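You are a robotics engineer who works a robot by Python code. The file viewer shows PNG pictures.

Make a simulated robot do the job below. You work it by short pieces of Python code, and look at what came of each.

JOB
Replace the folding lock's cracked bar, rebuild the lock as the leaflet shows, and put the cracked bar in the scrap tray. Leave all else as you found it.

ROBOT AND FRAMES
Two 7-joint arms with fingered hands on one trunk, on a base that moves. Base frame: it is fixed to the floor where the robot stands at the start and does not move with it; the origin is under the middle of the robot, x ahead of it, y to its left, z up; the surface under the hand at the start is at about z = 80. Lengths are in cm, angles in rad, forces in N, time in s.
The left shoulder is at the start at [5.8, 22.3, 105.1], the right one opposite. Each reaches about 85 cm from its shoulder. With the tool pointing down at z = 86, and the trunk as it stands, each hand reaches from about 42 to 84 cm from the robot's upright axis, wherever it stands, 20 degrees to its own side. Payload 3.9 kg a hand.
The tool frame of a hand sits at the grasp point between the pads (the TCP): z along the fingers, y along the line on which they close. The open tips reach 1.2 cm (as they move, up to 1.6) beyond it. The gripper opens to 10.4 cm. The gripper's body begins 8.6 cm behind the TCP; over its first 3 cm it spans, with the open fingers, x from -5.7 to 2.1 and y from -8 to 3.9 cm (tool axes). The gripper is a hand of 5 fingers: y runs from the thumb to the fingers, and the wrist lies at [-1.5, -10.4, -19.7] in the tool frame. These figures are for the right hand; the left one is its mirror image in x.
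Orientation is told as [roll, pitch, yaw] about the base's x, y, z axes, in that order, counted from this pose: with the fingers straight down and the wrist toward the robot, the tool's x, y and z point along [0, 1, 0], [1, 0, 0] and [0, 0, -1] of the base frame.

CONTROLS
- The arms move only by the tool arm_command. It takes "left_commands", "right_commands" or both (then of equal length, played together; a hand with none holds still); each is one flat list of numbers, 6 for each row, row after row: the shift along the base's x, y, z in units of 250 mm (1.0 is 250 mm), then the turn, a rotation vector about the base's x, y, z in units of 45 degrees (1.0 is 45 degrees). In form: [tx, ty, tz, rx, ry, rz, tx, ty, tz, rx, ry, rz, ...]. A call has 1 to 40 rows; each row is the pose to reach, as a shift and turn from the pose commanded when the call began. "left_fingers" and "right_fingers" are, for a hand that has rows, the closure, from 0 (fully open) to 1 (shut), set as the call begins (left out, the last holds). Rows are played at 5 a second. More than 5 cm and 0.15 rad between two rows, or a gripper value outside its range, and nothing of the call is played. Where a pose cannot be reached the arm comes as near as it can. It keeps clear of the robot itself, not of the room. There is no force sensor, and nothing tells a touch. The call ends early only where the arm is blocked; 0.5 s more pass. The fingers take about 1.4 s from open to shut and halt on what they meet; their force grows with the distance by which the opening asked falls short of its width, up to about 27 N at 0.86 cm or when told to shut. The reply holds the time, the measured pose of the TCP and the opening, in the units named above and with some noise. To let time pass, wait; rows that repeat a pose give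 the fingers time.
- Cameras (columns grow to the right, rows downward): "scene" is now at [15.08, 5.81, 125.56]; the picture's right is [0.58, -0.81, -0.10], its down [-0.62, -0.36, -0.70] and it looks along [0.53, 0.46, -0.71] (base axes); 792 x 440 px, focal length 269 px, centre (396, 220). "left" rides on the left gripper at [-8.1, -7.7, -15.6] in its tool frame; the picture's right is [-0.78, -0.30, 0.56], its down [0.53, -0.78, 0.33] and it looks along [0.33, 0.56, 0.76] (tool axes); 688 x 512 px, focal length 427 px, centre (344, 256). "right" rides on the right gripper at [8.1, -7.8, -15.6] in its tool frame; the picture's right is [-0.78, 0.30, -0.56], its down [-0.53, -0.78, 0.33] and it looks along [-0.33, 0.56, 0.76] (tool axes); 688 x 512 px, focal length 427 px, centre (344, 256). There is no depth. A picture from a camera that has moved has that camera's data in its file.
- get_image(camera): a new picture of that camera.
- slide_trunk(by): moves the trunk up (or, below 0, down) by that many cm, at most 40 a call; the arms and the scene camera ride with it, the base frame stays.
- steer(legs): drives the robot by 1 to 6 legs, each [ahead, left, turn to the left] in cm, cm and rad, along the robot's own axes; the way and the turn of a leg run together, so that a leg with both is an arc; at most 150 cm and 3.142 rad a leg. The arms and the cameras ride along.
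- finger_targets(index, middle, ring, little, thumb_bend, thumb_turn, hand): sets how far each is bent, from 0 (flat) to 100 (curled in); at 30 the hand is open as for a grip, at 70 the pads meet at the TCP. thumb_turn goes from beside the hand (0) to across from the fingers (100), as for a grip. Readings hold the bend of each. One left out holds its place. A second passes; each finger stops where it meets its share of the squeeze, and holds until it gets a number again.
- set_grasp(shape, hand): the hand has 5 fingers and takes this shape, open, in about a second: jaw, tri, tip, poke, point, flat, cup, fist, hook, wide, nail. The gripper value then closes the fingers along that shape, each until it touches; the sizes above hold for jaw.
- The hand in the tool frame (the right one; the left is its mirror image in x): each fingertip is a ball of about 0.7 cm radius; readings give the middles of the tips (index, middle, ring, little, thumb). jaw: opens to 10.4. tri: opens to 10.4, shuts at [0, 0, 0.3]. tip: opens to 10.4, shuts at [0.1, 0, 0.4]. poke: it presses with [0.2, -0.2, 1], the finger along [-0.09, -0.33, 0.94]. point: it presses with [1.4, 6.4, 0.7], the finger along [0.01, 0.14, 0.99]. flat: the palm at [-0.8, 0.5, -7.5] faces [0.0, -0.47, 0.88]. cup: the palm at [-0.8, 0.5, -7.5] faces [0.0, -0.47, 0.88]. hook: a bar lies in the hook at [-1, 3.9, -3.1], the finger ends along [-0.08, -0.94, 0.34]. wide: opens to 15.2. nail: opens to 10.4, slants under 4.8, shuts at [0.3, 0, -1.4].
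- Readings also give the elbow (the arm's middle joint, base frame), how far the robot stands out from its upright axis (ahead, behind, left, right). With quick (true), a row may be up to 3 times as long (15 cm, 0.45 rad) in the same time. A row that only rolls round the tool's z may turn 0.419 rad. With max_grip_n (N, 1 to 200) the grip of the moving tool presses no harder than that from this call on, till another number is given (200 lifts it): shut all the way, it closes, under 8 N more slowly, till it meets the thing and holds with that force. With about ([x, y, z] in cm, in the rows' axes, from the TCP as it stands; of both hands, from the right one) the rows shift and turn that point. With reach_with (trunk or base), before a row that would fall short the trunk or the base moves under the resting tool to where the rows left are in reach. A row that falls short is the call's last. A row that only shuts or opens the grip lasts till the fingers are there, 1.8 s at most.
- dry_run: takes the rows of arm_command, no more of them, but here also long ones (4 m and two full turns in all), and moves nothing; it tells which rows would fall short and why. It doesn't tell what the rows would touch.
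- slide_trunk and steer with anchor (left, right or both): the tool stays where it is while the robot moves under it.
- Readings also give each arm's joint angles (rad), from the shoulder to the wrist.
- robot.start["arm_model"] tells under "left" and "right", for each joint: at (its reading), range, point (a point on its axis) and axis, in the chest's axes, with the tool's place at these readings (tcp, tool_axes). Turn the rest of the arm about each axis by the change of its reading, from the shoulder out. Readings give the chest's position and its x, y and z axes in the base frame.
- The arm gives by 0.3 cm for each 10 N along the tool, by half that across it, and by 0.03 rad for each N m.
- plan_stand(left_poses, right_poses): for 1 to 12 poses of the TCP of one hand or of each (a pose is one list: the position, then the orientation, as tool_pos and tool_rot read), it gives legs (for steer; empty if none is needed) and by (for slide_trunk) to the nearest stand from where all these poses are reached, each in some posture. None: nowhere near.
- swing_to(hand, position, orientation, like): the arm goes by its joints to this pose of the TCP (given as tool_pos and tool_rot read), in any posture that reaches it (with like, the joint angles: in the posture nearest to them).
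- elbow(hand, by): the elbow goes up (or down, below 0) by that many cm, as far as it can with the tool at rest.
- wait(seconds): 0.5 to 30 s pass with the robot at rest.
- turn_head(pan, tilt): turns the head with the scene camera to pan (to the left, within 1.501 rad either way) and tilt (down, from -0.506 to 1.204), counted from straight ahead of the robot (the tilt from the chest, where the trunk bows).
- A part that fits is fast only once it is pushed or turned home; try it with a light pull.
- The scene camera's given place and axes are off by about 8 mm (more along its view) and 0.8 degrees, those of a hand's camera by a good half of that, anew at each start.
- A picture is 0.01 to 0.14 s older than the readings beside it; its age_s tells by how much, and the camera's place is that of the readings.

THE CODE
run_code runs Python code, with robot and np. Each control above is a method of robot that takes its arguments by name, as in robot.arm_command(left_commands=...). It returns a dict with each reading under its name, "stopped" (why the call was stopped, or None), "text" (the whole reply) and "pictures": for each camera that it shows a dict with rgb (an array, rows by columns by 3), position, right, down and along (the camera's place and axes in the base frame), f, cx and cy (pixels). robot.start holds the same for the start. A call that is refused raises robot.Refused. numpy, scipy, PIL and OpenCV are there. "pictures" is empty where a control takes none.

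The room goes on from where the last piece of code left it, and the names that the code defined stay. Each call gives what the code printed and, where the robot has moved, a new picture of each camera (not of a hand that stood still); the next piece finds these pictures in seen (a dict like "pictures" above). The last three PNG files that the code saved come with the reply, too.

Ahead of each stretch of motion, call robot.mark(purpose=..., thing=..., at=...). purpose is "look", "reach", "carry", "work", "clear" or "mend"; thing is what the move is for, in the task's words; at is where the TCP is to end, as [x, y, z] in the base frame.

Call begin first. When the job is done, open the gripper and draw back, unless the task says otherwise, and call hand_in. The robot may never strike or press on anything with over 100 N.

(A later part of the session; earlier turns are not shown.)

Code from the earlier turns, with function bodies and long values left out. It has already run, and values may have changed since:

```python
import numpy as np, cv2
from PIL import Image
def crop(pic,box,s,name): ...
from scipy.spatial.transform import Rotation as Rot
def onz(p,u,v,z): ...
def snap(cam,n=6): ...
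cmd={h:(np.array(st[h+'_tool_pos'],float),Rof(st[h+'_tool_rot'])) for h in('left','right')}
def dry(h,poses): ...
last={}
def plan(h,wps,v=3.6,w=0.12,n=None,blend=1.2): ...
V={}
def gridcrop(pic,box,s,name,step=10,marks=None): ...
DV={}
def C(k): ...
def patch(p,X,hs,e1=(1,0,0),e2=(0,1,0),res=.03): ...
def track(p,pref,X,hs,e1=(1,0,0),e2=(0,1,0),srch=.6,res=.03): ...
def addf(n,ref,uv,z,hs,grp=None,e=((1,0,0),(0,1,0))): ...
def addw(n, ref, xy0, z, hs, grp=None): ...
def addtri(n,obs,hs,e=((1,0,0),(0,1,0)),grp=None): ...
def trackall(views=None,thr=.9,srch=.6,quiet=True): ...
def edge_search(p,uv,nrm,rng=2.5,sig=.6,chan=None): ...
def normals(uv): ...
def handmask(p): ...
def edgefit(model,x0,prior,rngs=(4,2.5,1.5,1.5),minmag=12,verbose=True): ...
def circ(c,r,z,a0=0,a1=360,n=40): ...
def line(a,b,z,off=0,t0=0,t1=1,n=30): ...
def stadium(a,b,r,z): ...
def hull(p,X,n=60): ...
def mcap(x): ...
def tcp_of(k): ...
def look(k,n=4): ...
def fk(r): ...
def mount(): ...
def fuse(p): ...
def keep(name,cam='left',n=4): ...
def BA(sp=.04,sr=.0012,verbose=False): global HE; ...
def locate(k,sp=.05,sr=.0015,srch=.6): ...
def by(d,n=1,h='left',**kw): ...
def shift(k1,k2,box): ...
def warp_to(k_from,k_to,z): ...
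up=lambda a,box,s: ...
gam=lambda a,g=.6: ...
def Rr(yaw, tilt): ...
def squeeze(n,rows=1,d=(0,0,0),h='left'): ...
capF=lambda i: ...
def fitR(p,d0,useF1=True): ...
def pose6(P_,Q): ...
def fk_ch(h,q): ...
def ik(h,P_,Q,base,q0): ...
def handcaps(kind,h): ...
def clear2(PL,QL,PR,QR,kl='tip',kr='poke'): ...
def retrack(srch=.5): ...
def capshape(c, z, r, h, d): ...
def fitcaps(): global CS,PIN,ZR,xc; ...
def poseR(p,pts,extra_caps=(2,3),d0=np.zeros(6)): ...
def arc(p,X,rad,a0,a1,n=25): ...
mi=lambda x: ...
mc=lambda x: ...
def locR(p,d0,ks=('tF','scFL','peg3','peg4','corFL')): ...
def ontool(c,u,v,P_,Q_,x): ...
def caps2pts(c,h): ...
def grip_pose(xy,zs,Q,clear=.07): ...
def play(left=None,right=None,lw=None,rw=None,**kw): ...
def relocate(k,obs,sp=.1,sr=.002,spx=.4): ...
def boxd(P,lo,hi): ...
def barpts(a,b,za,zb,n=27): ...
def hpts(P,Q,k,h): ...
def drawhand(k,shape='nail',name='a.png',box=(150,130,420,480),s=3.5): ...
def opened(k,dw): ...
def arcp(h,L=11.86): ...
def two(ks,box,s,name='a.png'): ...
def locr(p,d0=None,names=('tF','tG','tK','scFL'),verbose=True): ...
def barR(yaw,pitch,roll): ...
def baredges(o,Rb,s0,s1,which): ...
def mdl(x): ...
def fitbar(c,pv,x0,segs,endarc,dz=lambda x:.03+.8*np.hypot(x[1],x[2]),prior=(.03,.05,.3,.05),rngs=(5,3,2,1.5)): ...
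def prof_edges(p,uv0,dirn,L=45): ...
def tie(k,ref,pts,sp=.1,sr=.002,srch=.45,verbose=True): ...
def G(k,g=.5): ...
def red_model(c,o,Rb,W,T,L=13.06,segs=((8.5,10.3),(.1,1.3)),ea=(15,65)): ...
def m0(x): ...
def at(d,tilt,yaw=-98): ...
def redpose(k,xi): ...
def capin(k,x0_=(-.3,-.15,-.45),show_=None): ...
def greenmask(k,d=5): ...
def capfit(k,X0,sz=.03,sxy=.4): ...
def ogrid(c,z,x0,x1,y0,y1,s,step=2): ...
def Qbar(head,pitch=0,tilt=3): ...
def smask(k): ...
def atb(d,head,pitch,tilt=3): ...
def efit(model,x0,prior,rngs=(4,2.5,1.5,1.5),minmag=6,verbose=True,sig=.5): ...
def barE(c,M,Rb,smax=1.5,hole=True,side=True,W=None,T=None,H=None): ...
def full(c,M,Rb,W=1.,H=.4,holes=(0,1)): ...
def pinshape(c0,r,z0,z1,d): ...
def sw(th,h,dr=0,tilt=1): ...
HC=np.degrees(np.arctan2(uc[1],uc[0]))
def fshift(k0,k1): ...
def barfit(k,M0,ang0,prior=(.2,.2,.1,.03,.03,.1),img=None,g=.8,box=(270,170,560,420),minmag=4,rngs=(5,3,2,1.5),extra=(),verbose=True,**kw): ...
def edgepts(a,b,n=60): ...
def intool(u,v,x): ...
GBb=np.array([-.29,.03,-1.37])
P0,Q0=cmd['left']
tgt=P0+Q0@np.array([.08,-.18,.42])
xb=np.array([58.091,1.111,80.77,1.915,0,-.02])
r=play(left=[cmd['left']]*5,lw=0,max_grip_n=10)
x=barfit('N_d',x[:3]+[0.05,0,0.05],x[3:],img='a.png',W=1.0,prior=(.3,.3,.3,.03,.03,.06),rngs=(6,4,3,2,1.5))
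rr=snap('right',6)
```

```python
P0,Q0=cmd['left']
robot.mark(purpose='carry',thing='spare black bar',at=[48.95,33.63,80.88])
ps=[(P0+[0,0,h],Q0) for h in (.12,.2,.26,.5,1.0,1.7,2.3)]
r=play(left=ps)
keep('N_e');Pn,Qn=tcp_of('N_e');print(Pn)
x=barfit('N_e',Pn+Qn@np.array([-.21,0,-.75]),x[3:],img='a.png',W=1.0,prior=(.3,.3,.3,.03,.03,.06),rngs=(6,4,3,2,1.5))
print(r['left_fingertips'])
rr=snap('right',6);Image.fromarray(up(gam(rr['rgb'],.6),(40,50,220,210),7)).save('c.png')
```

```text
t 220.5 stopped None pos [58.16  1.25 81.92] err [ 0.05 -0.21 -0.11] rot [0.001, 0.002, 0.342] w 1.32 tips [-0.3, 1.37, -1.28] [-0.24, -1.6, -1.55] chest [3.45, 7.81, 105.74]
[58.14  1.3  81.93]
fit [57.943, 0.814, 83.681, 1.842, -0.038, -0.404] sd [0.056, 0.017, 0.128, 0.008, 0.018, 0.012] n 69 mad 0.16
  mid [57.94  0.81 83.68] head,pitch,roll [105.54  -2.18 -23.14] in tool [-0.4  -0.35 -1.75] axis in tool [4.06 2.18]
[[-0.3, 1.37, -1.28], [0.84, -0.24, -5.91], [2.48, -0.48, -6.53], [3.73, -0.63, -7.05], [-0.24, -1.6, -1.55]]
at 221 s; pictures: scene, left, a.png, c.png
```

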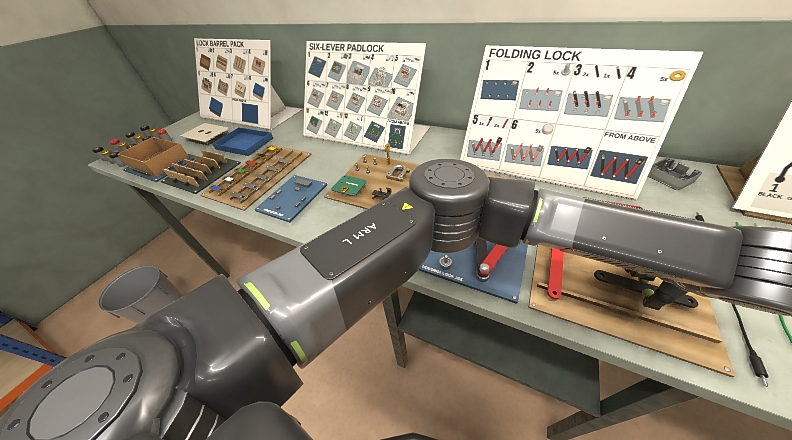

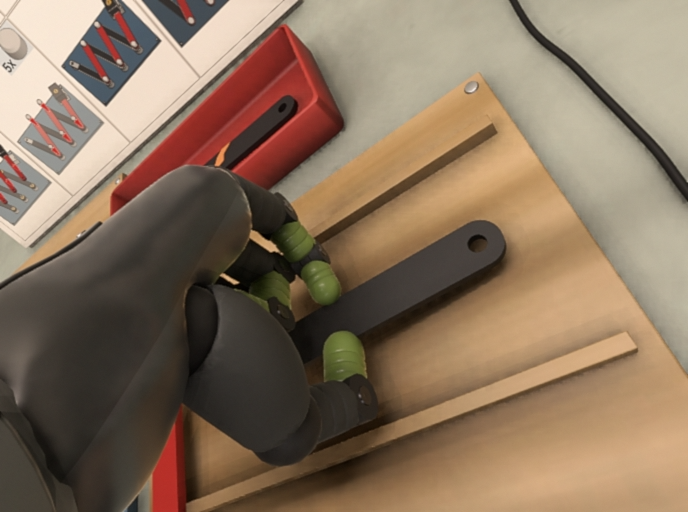

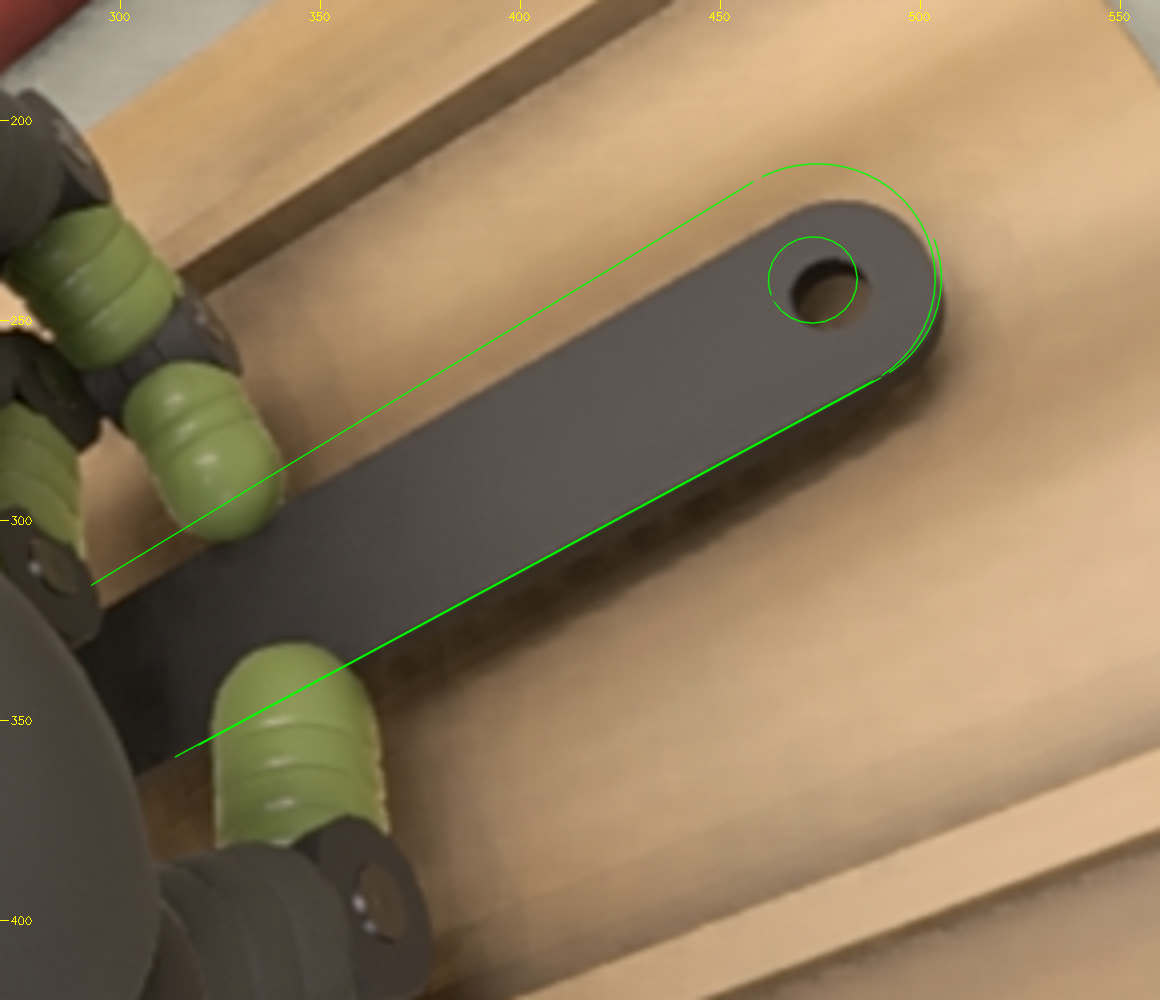

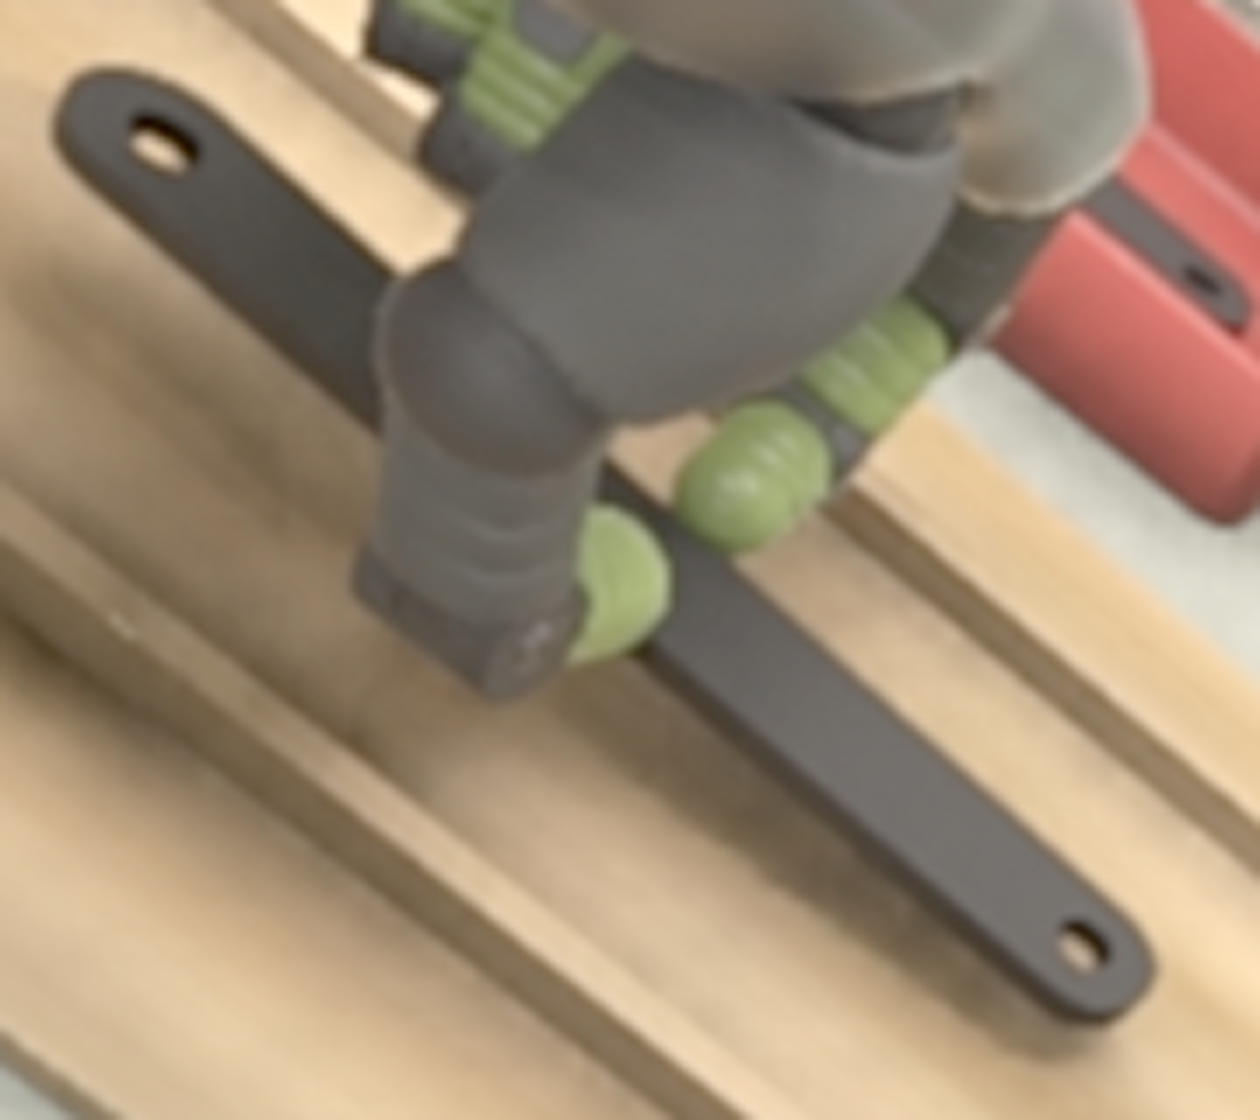

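```python
def barsearch(k,M0,ang0,W=1.0,spread=(.2,.25,.15,.04,.12,.12),n=3000,seed=0,hole=True):
    c=G(k,.8);hm=smask(k);g=cv2.GaussianBlur(c['rgb'].astype(np.float32),(0,0),1.5)
    gx=cv2.Sobel(g,cv2.CV_32F,1,0);gy=cv2.Sobel(g,cv2.CV_32F,0,1)
    from scipy.ndimage import map_coordinates
    def sc(x):
        t=0
        for _,uv in barE(c,x[:3],barR(*x[3:]),W=W,hole=hole,side=False):
            nn=normals(uv);ii=np.clip(uv.astype(int),0,[687,511]);ok=hm[ii[:,1],ii[:,0]]==0
            d=gx[ii[:,1],ii[:,0]]*nn[:,:1]+gy[ii[:,1],ii[:,0]]*nn[:,1:]
            t+=np.sqrt(np.linalg.norm(d,axis=1))[ok].sum()
        return t
    rs=np.random.RandomState(seed);x0=np.r_[M0,ang0];best=(sc(x0),x0);sp=np.array(spread)
    for i in range(n):
        f=1 if i<n/2 else .3 if i<.8*n else .1
        y=(x0 if i<n/2 else best[1])+rs.randn(6)*sp*f;s=sc(y)-((y-x0)**2/sp**2).sum()*3
        if s>best[0]:best=(s,y)
    return best[1]
y=barsearch('N_e',Pn+Qn@np.array([-.21,-.1,-.75]),np.radians([109,5,0]));print(y[:3],np.degrees(y[3:]))
x=barfit('N_e',y[:3],y[3:],img='a.png',W=1.0,prior=(.2,.2,.2,.03,.05,.08),rngs=(3,2,1.5))
```

```text
[58.12  1.01 82.74] [109.85   7.01  -2.16]
fit [58.171, 1.03, 82.643, 1.909, 0.109, -0.042] sd [0.042, 0.022, 0.09, 0.006, 0.012, 0.01] n 117 mad 0.1
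  mid [58.17  1.03 82.64] head,pitch,roll [109.38   6.26  -2.4 ] in tool [-0.27 -0.06 -0.72] axis in tool [ 0.21 -6.24]
at 221 s; pictures: a.png
```

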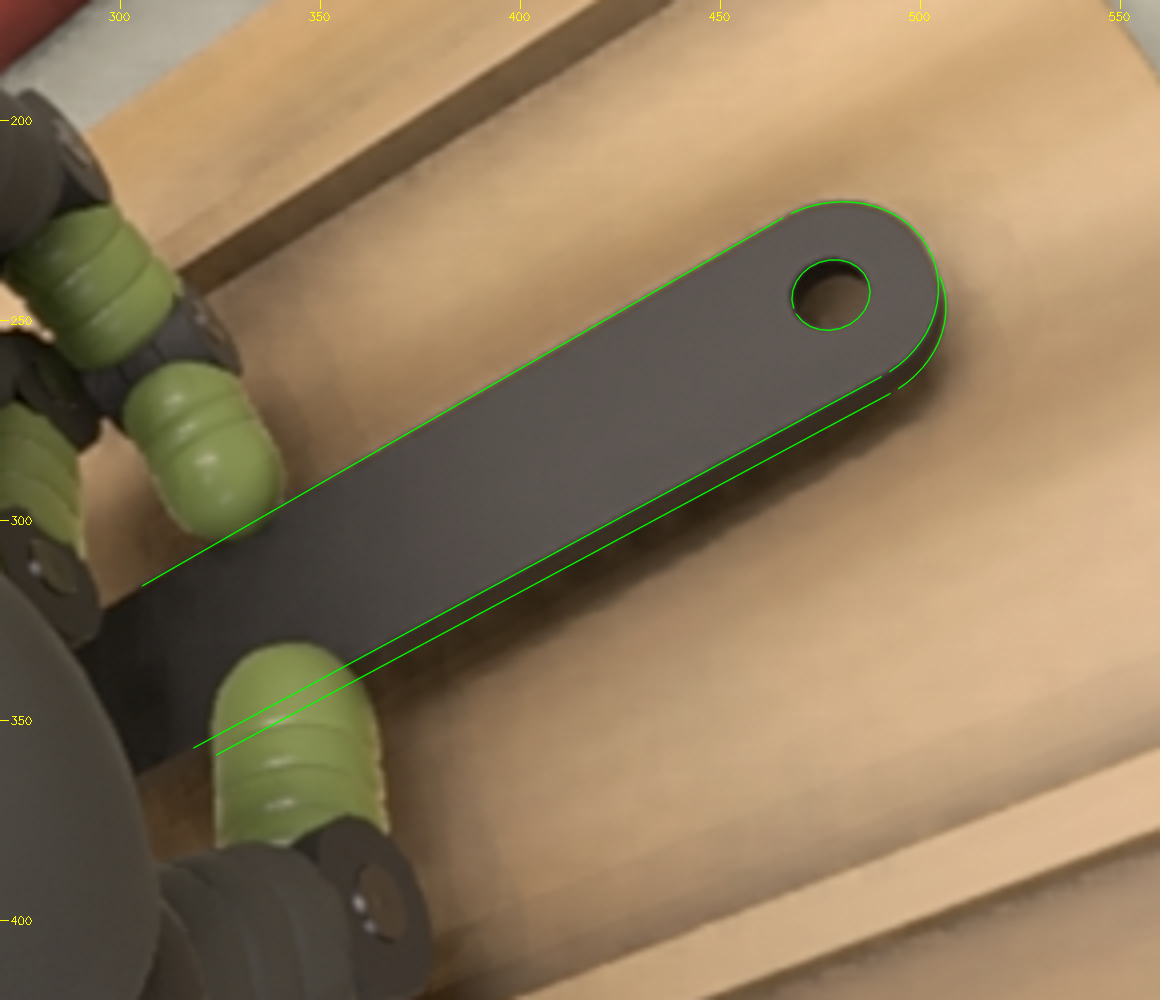

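```python
keep('N_f');x2=barfit('N_f',x[:3],x[3:],W=1.0,prior=(.2,.2,.2,.03,.05,.08),rngs=(3,2,1.5))
d=np.abs(V['N_f']['rgb'].astype(int)-V['N_e']['rgb'].astype(int)).max(2);print(d[200:400,280:520].max(), (d[200:400,280:520]>12).sum())
two(['C_a','C_c'],(0,0,688,512),1.2,'a.png');two(['C_e','C_g'],(0,0,688,512),1.2,'b.png')
for k in ['C_a','C_b','C_c','C_d','C_e','C_f','C_g','C_h']:
    print(k,tcp_of(k)[0],V[k]['r']['left_tool_pos'],V[k]['r']['left_tool_rot'],V[k]['r']['left_grip_width'],V[k]['r']['t'],k in DV)
```

```text
fit [58.176, 1.033, 82.633, 1.908, 0.107, -0.042] sd [0.042, 0.022, 0.089, 0.006, 0.012, 0.01] n 118 mad 0.1
  mid [58.18  1.03 82.63] head,pitch,roll [109.31   6.14  -2.41] in tool [-0.27 -0.06 -0.71] axis in tool [ 0.28 -6.12]
5 0
C_a [48.9  33.68 82.92] [49.03, 33.68, 82.93] [0.001, -0.012, -1.032] 2.59 195.8 True
C_b [49.12 33.51 81.28] [49.18, 33.38, 81.27] [0.003, -0.011, -1.03] 2.59 196.7 True
C_c [48.93 33.55 81.46] [49.01, 33.64, 81.45] [0.001, -0.012, -1.03] 1.49 198.5 True
C_d [48.88 33.62 82.16] [49.01, 33.74, 82.23] [0.002, -0.014, -1.03] 1.49 199.7 True
C_e [49.01 33.81 80.89] [49.0, 33.97, 80.79] [0.002, -0.011, -1.031] 2.46 202.5 True
C_f [48.89 33.63 80.9 ] [48.93, 33.63, 80.9] [0.002, -0.011, -1.031] 1.46 204.1 True
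C_g [48.96 33.6  81.8 ] [49.1, 33.68, 81.72] [0.003, -0.011, -1.03] 1.47 205.2 True
C_h [48.77 33.7  84.12] [48.76, 33.68, 84.18] [0.003, -0.011, -1.03] 1.47 206.4 True
at 221 s; pictures: a.png, b.png
```

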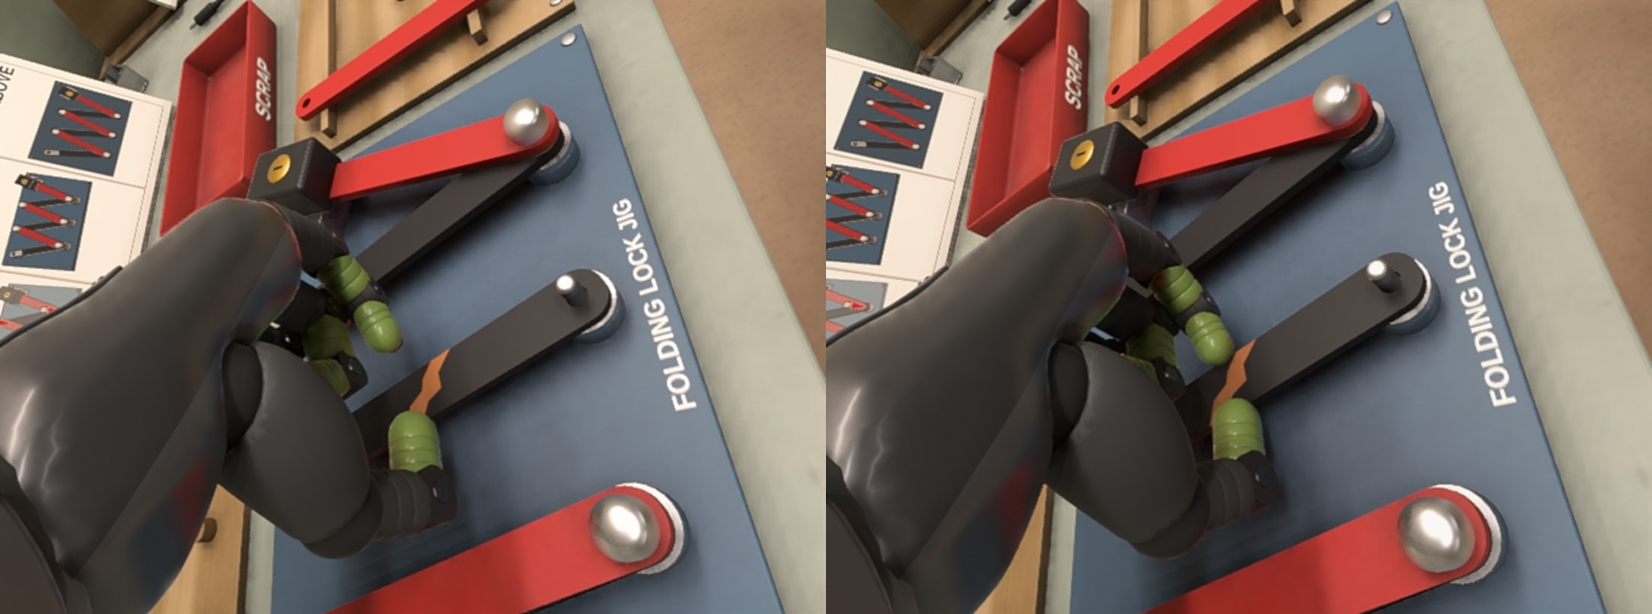

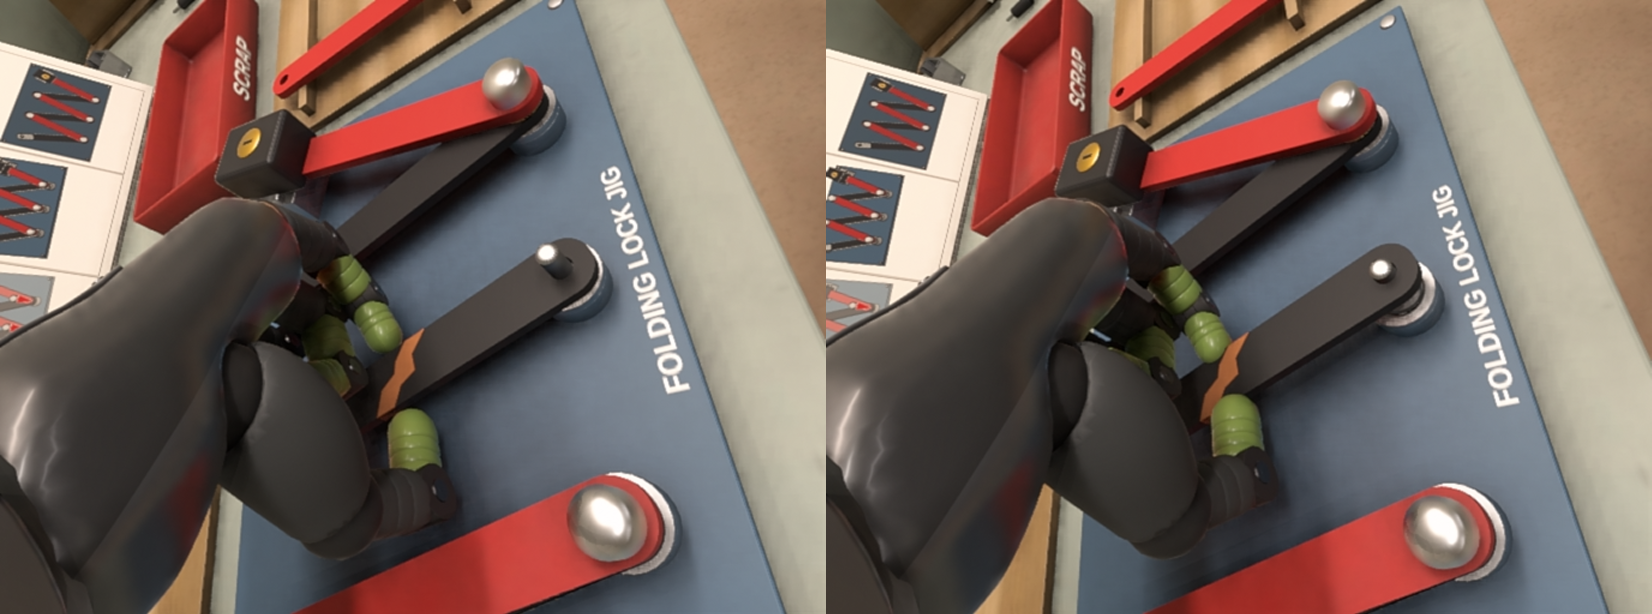

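```python
c=C('N_e')
gridcrop(c,(170,90,688,512),2.4,'a.png',step=20)
for nm,uv in dict(n1=(627,333),n2=(636,349),n3=(190,501),n4=(215,508),f1=(486,115),f2=(496,127),f3=(316,233)).items(): print(nm,onz(c,*uv,81.35))
print(last['r']['text'])
```

```text
n1 [56.28 -9.1  81.35]
n2 [55.75 -9.21 81.35]
n3 [50.88 11.58 81.35]
n4 [50.65  9.66 81.35]
f1 [66.82 -6.27 81.35]
f2 [65.97 -6.57 81.35]
f3 [63.8   3.47 81.35]
t: 220.5
left_tool_pos: [58.16, 1.25, 81.92]
left_tool_rot: [0.001, 0.002, 0.342]
left_grip_width: 1.32
left_shape: nail
left_bend: [73.0, 100.0, 100.0, 100.0, 50.0, 100.0]
left_fingertips: [[-0.3, 1.37, -1.28], [0.84, -0.24, -5.91], [2.48, -0.48, -6.53], [3.73, -0.63, -7.05], [-0.24, -1.6, -1.55]]
left_joint angles: [1.637, -0.099, -1.552, 1.295, 0.824, -1.618, 1.637]
left_elbow: [38.02, 28.02, 101.84]
right_tool_pos: [46.65, -21.15, 95.7]
right_tool_rot: [-0.003, -0.314, 0.437]
right_grip_width: 0.03
right_shape: poke
right_bend: [72.0, 93.0, 95.0, 96.0, 100.0, 100.0]
right_fingertips: [[0.26, -0.24, 0.2], [-0.86, -0.41, -4.69], [-2.47, -0.72, -5.6], [-3.7, -0.89, -6.25], [0.67, -0.33, -4.06]]
right_joint angles: [2.389, 1.73, -1.911, 2.332, -1.726, 0.939, -2.798]
right_elbow: [9.4, -46.49, 102.94]
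left joints allow a turn about the tool's z of: [2.443, -0.698]
trunk travel left (down, up): [-17.6, 21.6]
robot x, y, heading: [1.98, 7.97, 0.085]
stands out: [61.7, 42.4, 28.0, 62.1]
chest position: [3.45, 7.81, 105.74]
chest axes: [[0.9824, 0.0825, -0.1675], [-0.0833, 0.9965, 0.0025], [0.1671, 0.0115, 0.9859]]
head pan, tilt: [0.627, 0.658]
at 221 s; pictures: a.png
```

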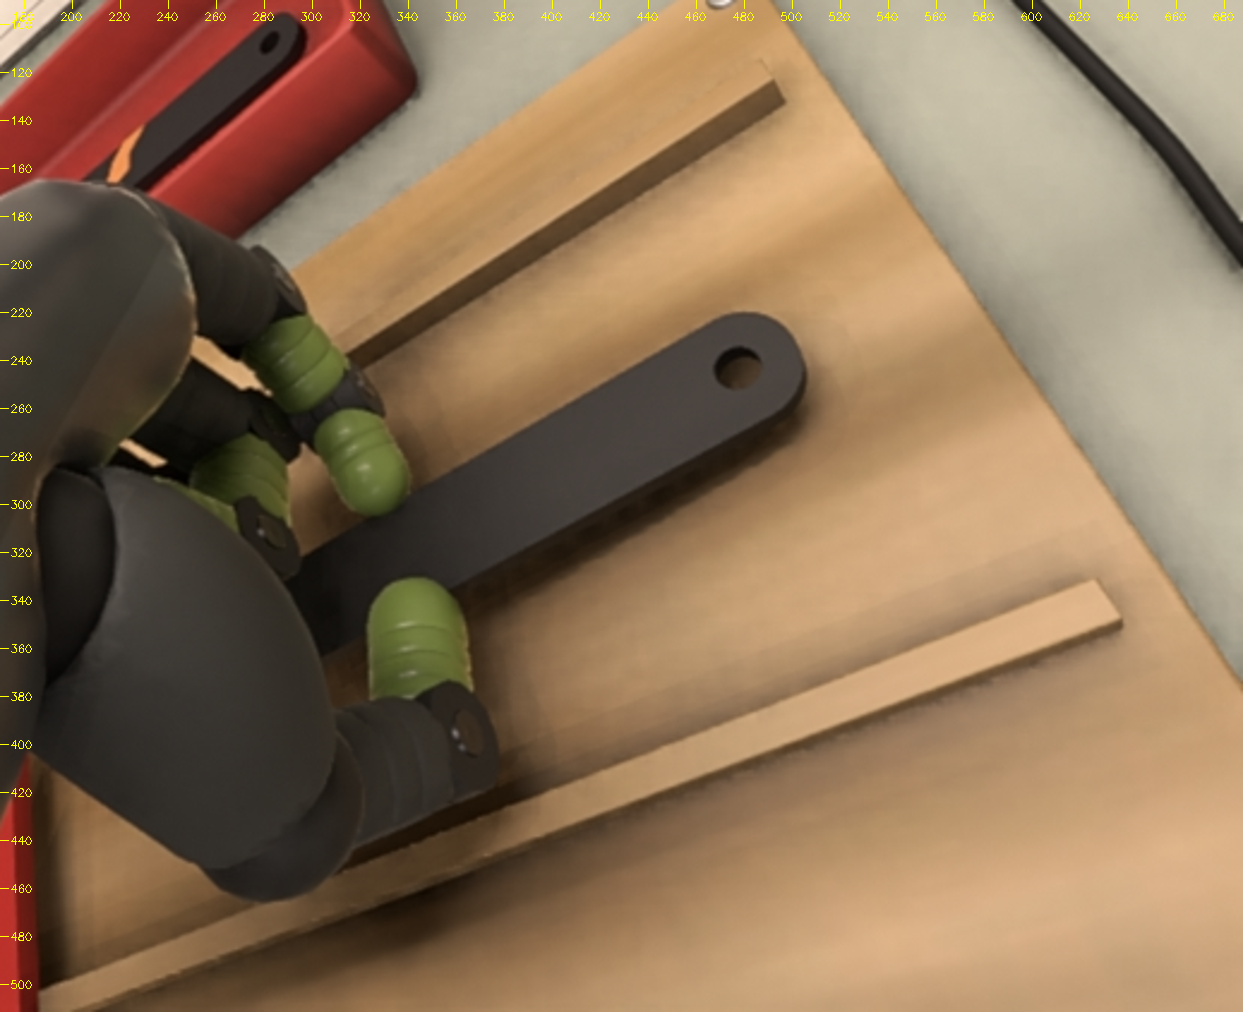

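```python
QC=Qbar(HC,0,1)
P0,Q0=cmd['left']
Pt=np.array([57.9,5.0,81.6])-QC@np.array([-.27,-.06,-.72])+np.array([.1,.15,.15])
Qm=Rot.from_rotvec(Rot.from_matrix(QC@Q0.T).as_rotvec()*.08).as_matrix()@Q0
ps=plan('left',[(P0+[0,.2,1.3],Qm),(Pt+[0,0,2.2],QC),(Pt+[0,0,.9],QC)],v=3.0,w=.11,blend=.5)
ps+=[(Pt+[0,0,h],QC) for h in(.55,.25,.05)]
print(len(ps),Pt);print(dry('left',ps))
```

```text
18 [58.27  5.23 81.03]
every row is in reach
left fingertips at the last pose, as now bent (base frame): [[58.6, 3.8, 82.2], [58.8, 5.8, 86.8], [60.0, 6.9, 87.4], [61.0, 7.6, 87.9], [57.1, 6.3, 82.4]]
at 221 s; pictures: scene
```

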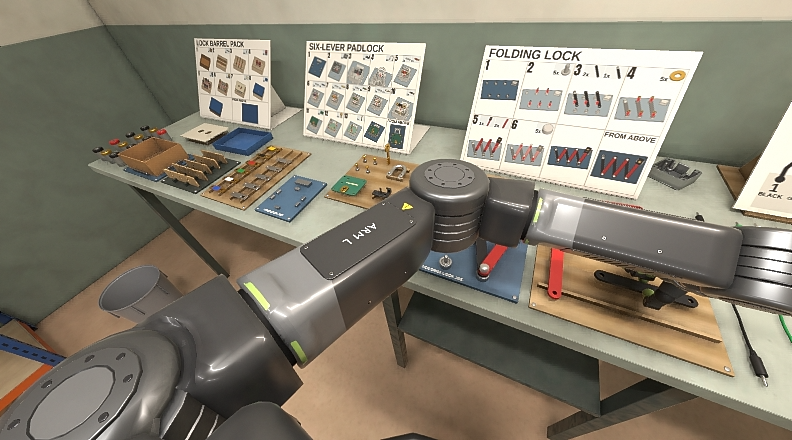

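```python
robot.mark(purpose='mend',thing='spare black bar',at=[float(v) for v in Pt])
r=play(left=ps)
keep('N_g');Pn,Qn=tcp_of('N_g');print(Pn)
y=barsearch('N_g',Pn+Qn@np.array([-.27,-.06,-.72]),np.radians([HC,1,0]));print(y[:3],np.degrees(y[3:]))
x=barfit('N_g',y[:3],y[3:],img='a.png',W=1.0,prior=(.2,.2,.2,.03,.05,.08),rngs=(3,2,1.5))
s=snap('scene',8);crop(s,(380,150,700,370),4,'b.png')
```

```text
t 224.6 stopped None pos [58.24  5.17 81.02] err [-0.03 -0.06 -0.06] rot [-0.004, -0.011, -1.03] w 1.33 tips [-0.3, 1.37, -1.28] [-0.24, -1.6, -1.55] chest [3.43, 8.02, 105.7]
[58.29  5.15 81.05]
[58.01  5.01 81.68] [31.67 -1.29 -1.54]
fit [58.026, 5.005, 81.699, 0.555, -0.01, -0.039] sd [0.024, 0.041, 0.082, 0.007, 0.012, 0.009] n 122 mad 0.15
  mid [58.03  5.   81.7 ] head,pitch,roll [31.83 -0.6  -2.21] in tool [-0.3  -0.   -0.65] axis in tool [-0.88  0.4 ]
at 225 s; pictures: scene, left, a.png, b.png
```

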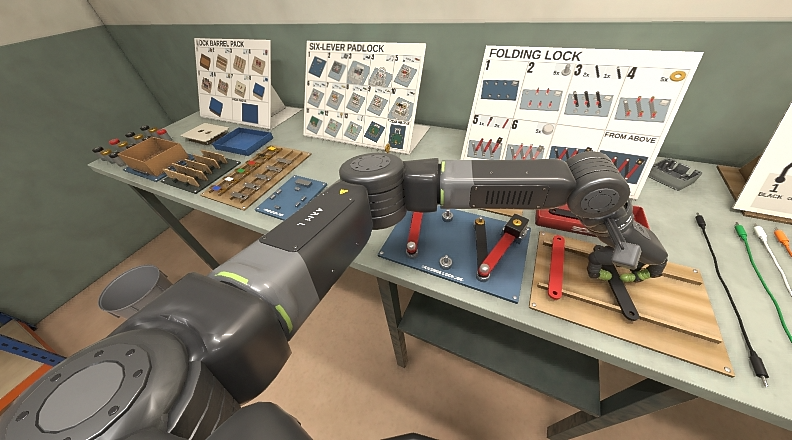

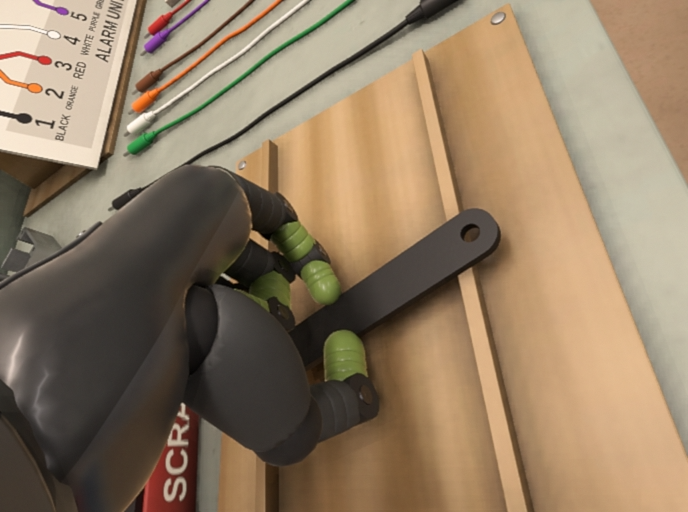

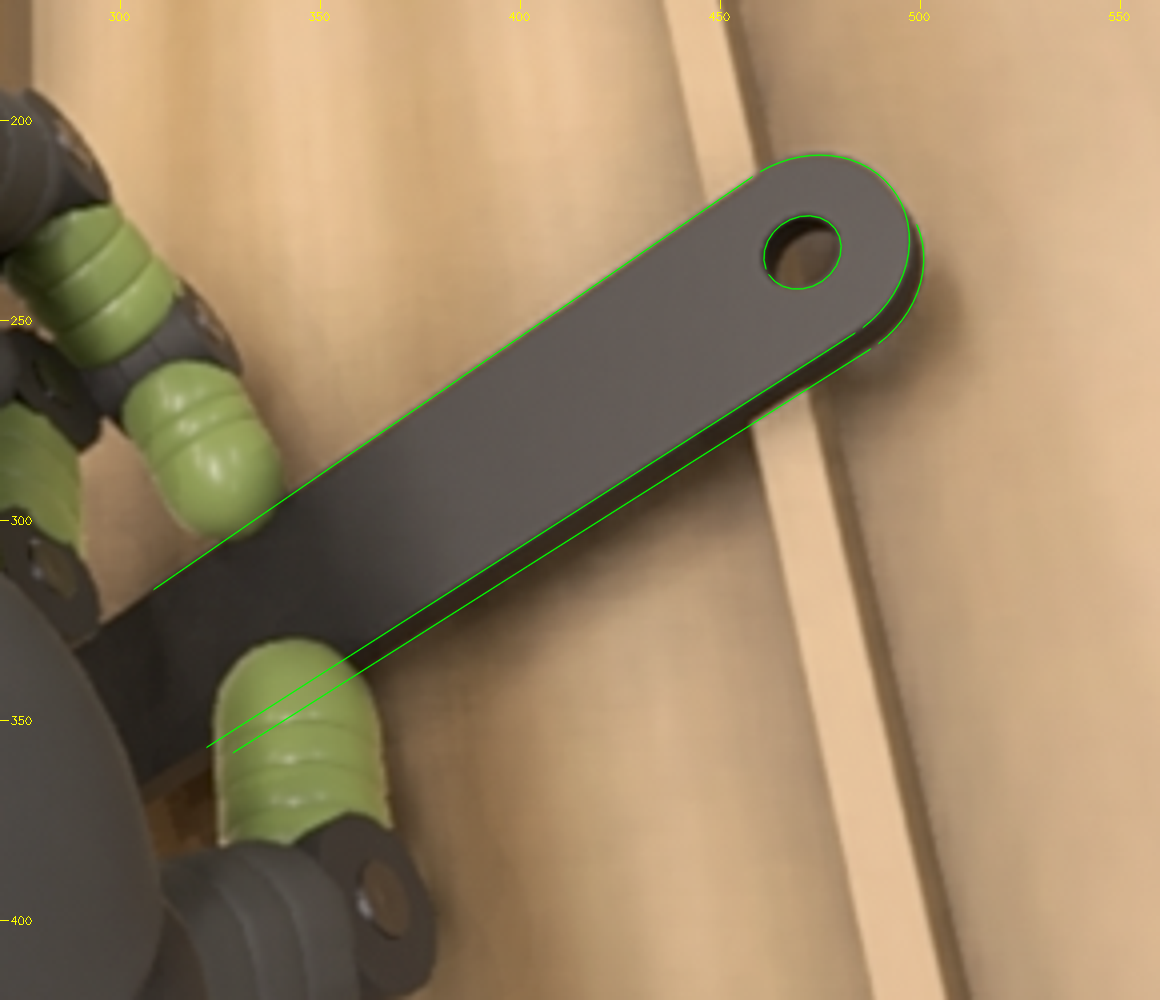

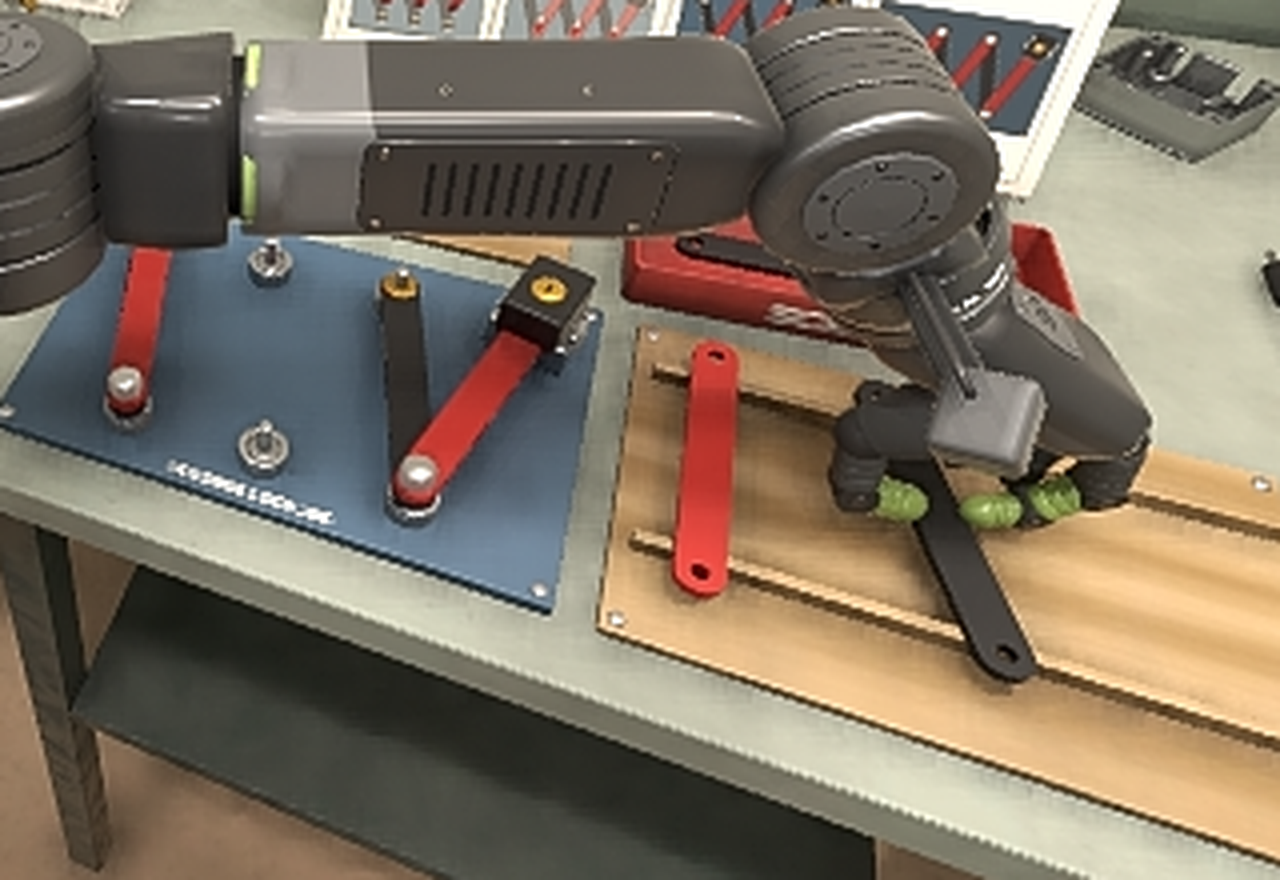

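```python
P0,Q0=cmd['left']
ps=[(P0+[0,0,h],Q0) for h in(-.05,-.08,-.1,-.3,-.6,-.8)]
r=play(left=ps,lw=2.8)
keep('N_h');Pn,Qn=tcp_of('N_h');print(Pn)
y=barsearch('N_h',x[:3]+[0,0,-.1],np.radians([31.8,0,0]),spread=(.15,.15,.1,.03,.02,.02));print(y[:3],np.degrees(y[3:]))
x=barfit('N_h',y[:3],[y[3],0,0],img='a.png',W=1.0,prior=(.2,.2,.2,.03,.003,.003),rngs=(3,2,1.5))
print(GBb)
```

```text
t 227.0 stopped None pos [58.21  5.07 80.2 ] err [-0.06 -0.16 -0.08] rot [-0.002, -0.011, -1.03] w 2.77 tips [-0.23, 2.15, -1.34] [-0.28, -2.14, -1.44] chest [3.43, 8.03, 105.7]
[58.27  5.05 80.16]
[57.98  4.93 81.63] [31.93 -0.07 -0.33]
fit [57.942, 5.007, 81.766, 0.559, -0.0, -0.002] sd [0.013, 0.019, 0.04, 0.002, 0.003, 0.003] n 131 mad 0.14
  mid [57.94  5.01 81.77] head,pitch,roll [32.04 -0.01 -0.09] in tool [-0.31 -0.11 -1.6 ] axis in tool [-1.05 -0.14]
[-0.29  0.03 -1.37]
at 227 s; pictures: scene, left, a.png
```

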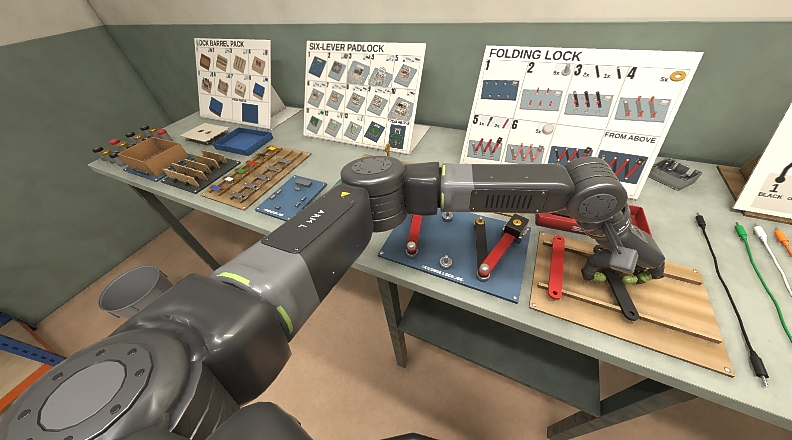

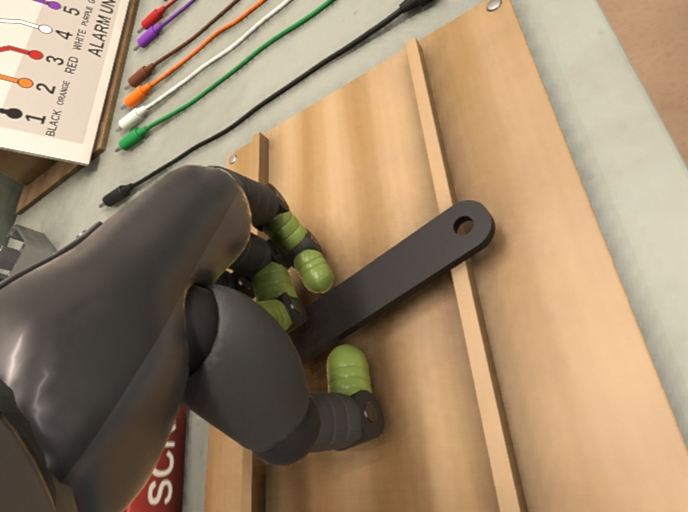

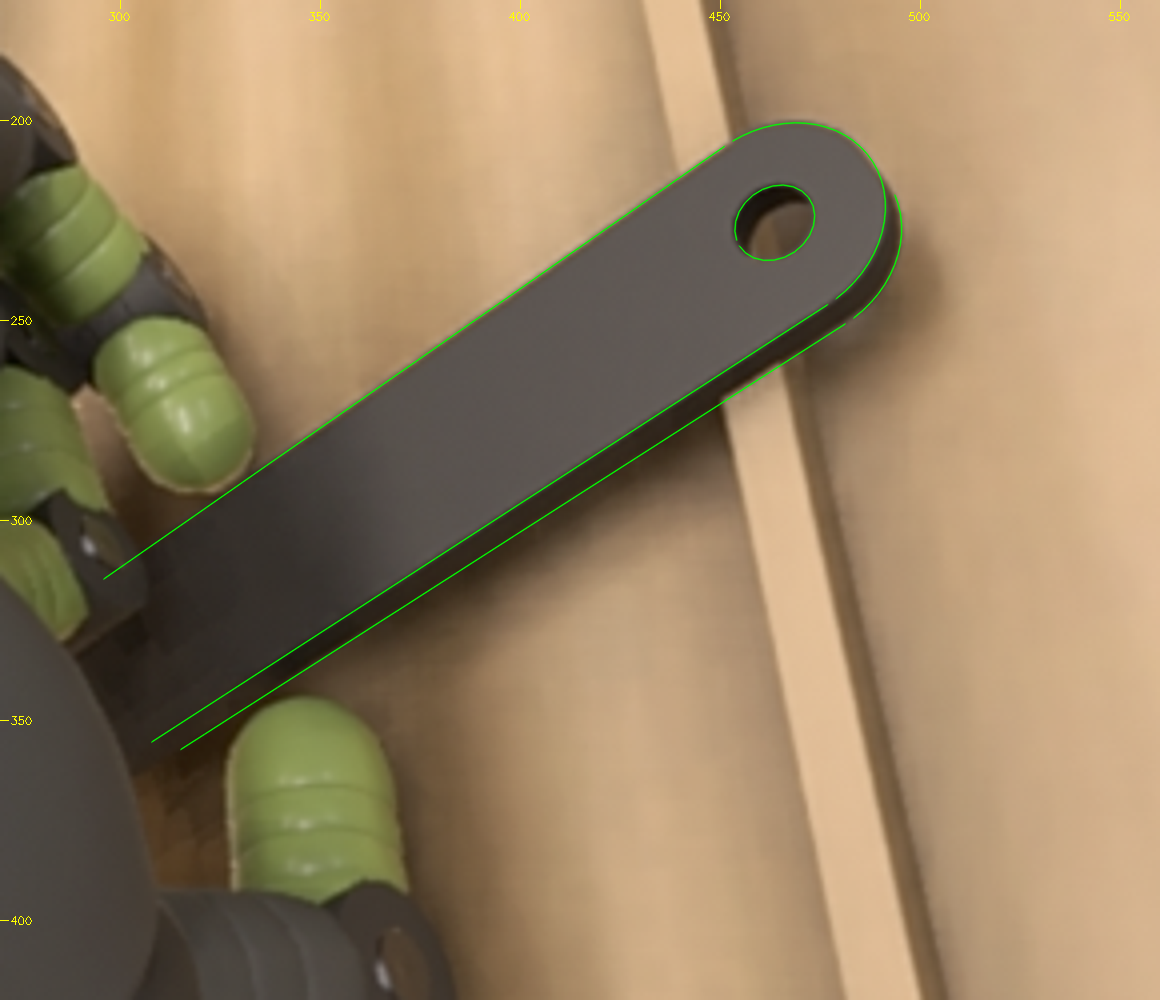

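```python
P0,Q0=cmd['left']
P1=P0+Q0@np.array([0,-.08,-.17])
r=play(left=[(P1,Q0)]*5,lw=0,max_grip_n=10)
keep('N_i');Pn,Qn=tcp_of('N_i');print(Pn)
y=barsearch('N_i',x[:3],np.radians([31.8,0,0]),spread=(.15,.15,.1,.03,.02,.04));print(y[:3],np.degrees(y[3:]))
x=barfit('N_i',y[:3],y[3:],img='a.png',W=1.0,prior=(.2,.2,.2,.03,.02,.05),rngs=(3,2,1.5))
Image.fromarray(np.concatenate([up(gam(V[k]['rgb'],.6),(280,180,520,400),3.3) for k in ['C_h','N_i']],1)).save('b.png')
```

```text
t 228.5 stopped None pos [58.19  5.01 80.29] err [-0.04 -0.29 -0.16] rot [-0.002, -0.011, -1.03] w 1.45 tips [-0.25, 1.5, -1.4] [-0.22, -1.62, -1.51] chest [3.44, 8.03, 105.69]
[58.21  5.06 80.32]
[57.97  4.93 81.72] [30.67 -0.32 -0.34]
fit [57.967, 4.949, 81.765, 0.535, -0.004, 0.004] sd [0.024, 0.039, 0.078, 0.006, 0.01, 0.009] n 122 mad 0.16
  mid [57.97  4.95 81.77] head,pitch,roll [30.66 -0.22  0.24] in tool [-0.27 -0.02 -1.45] axis in tool [0.33 0.1 ]
at 229 s; pictures: scene, left, a.png, b.png
```

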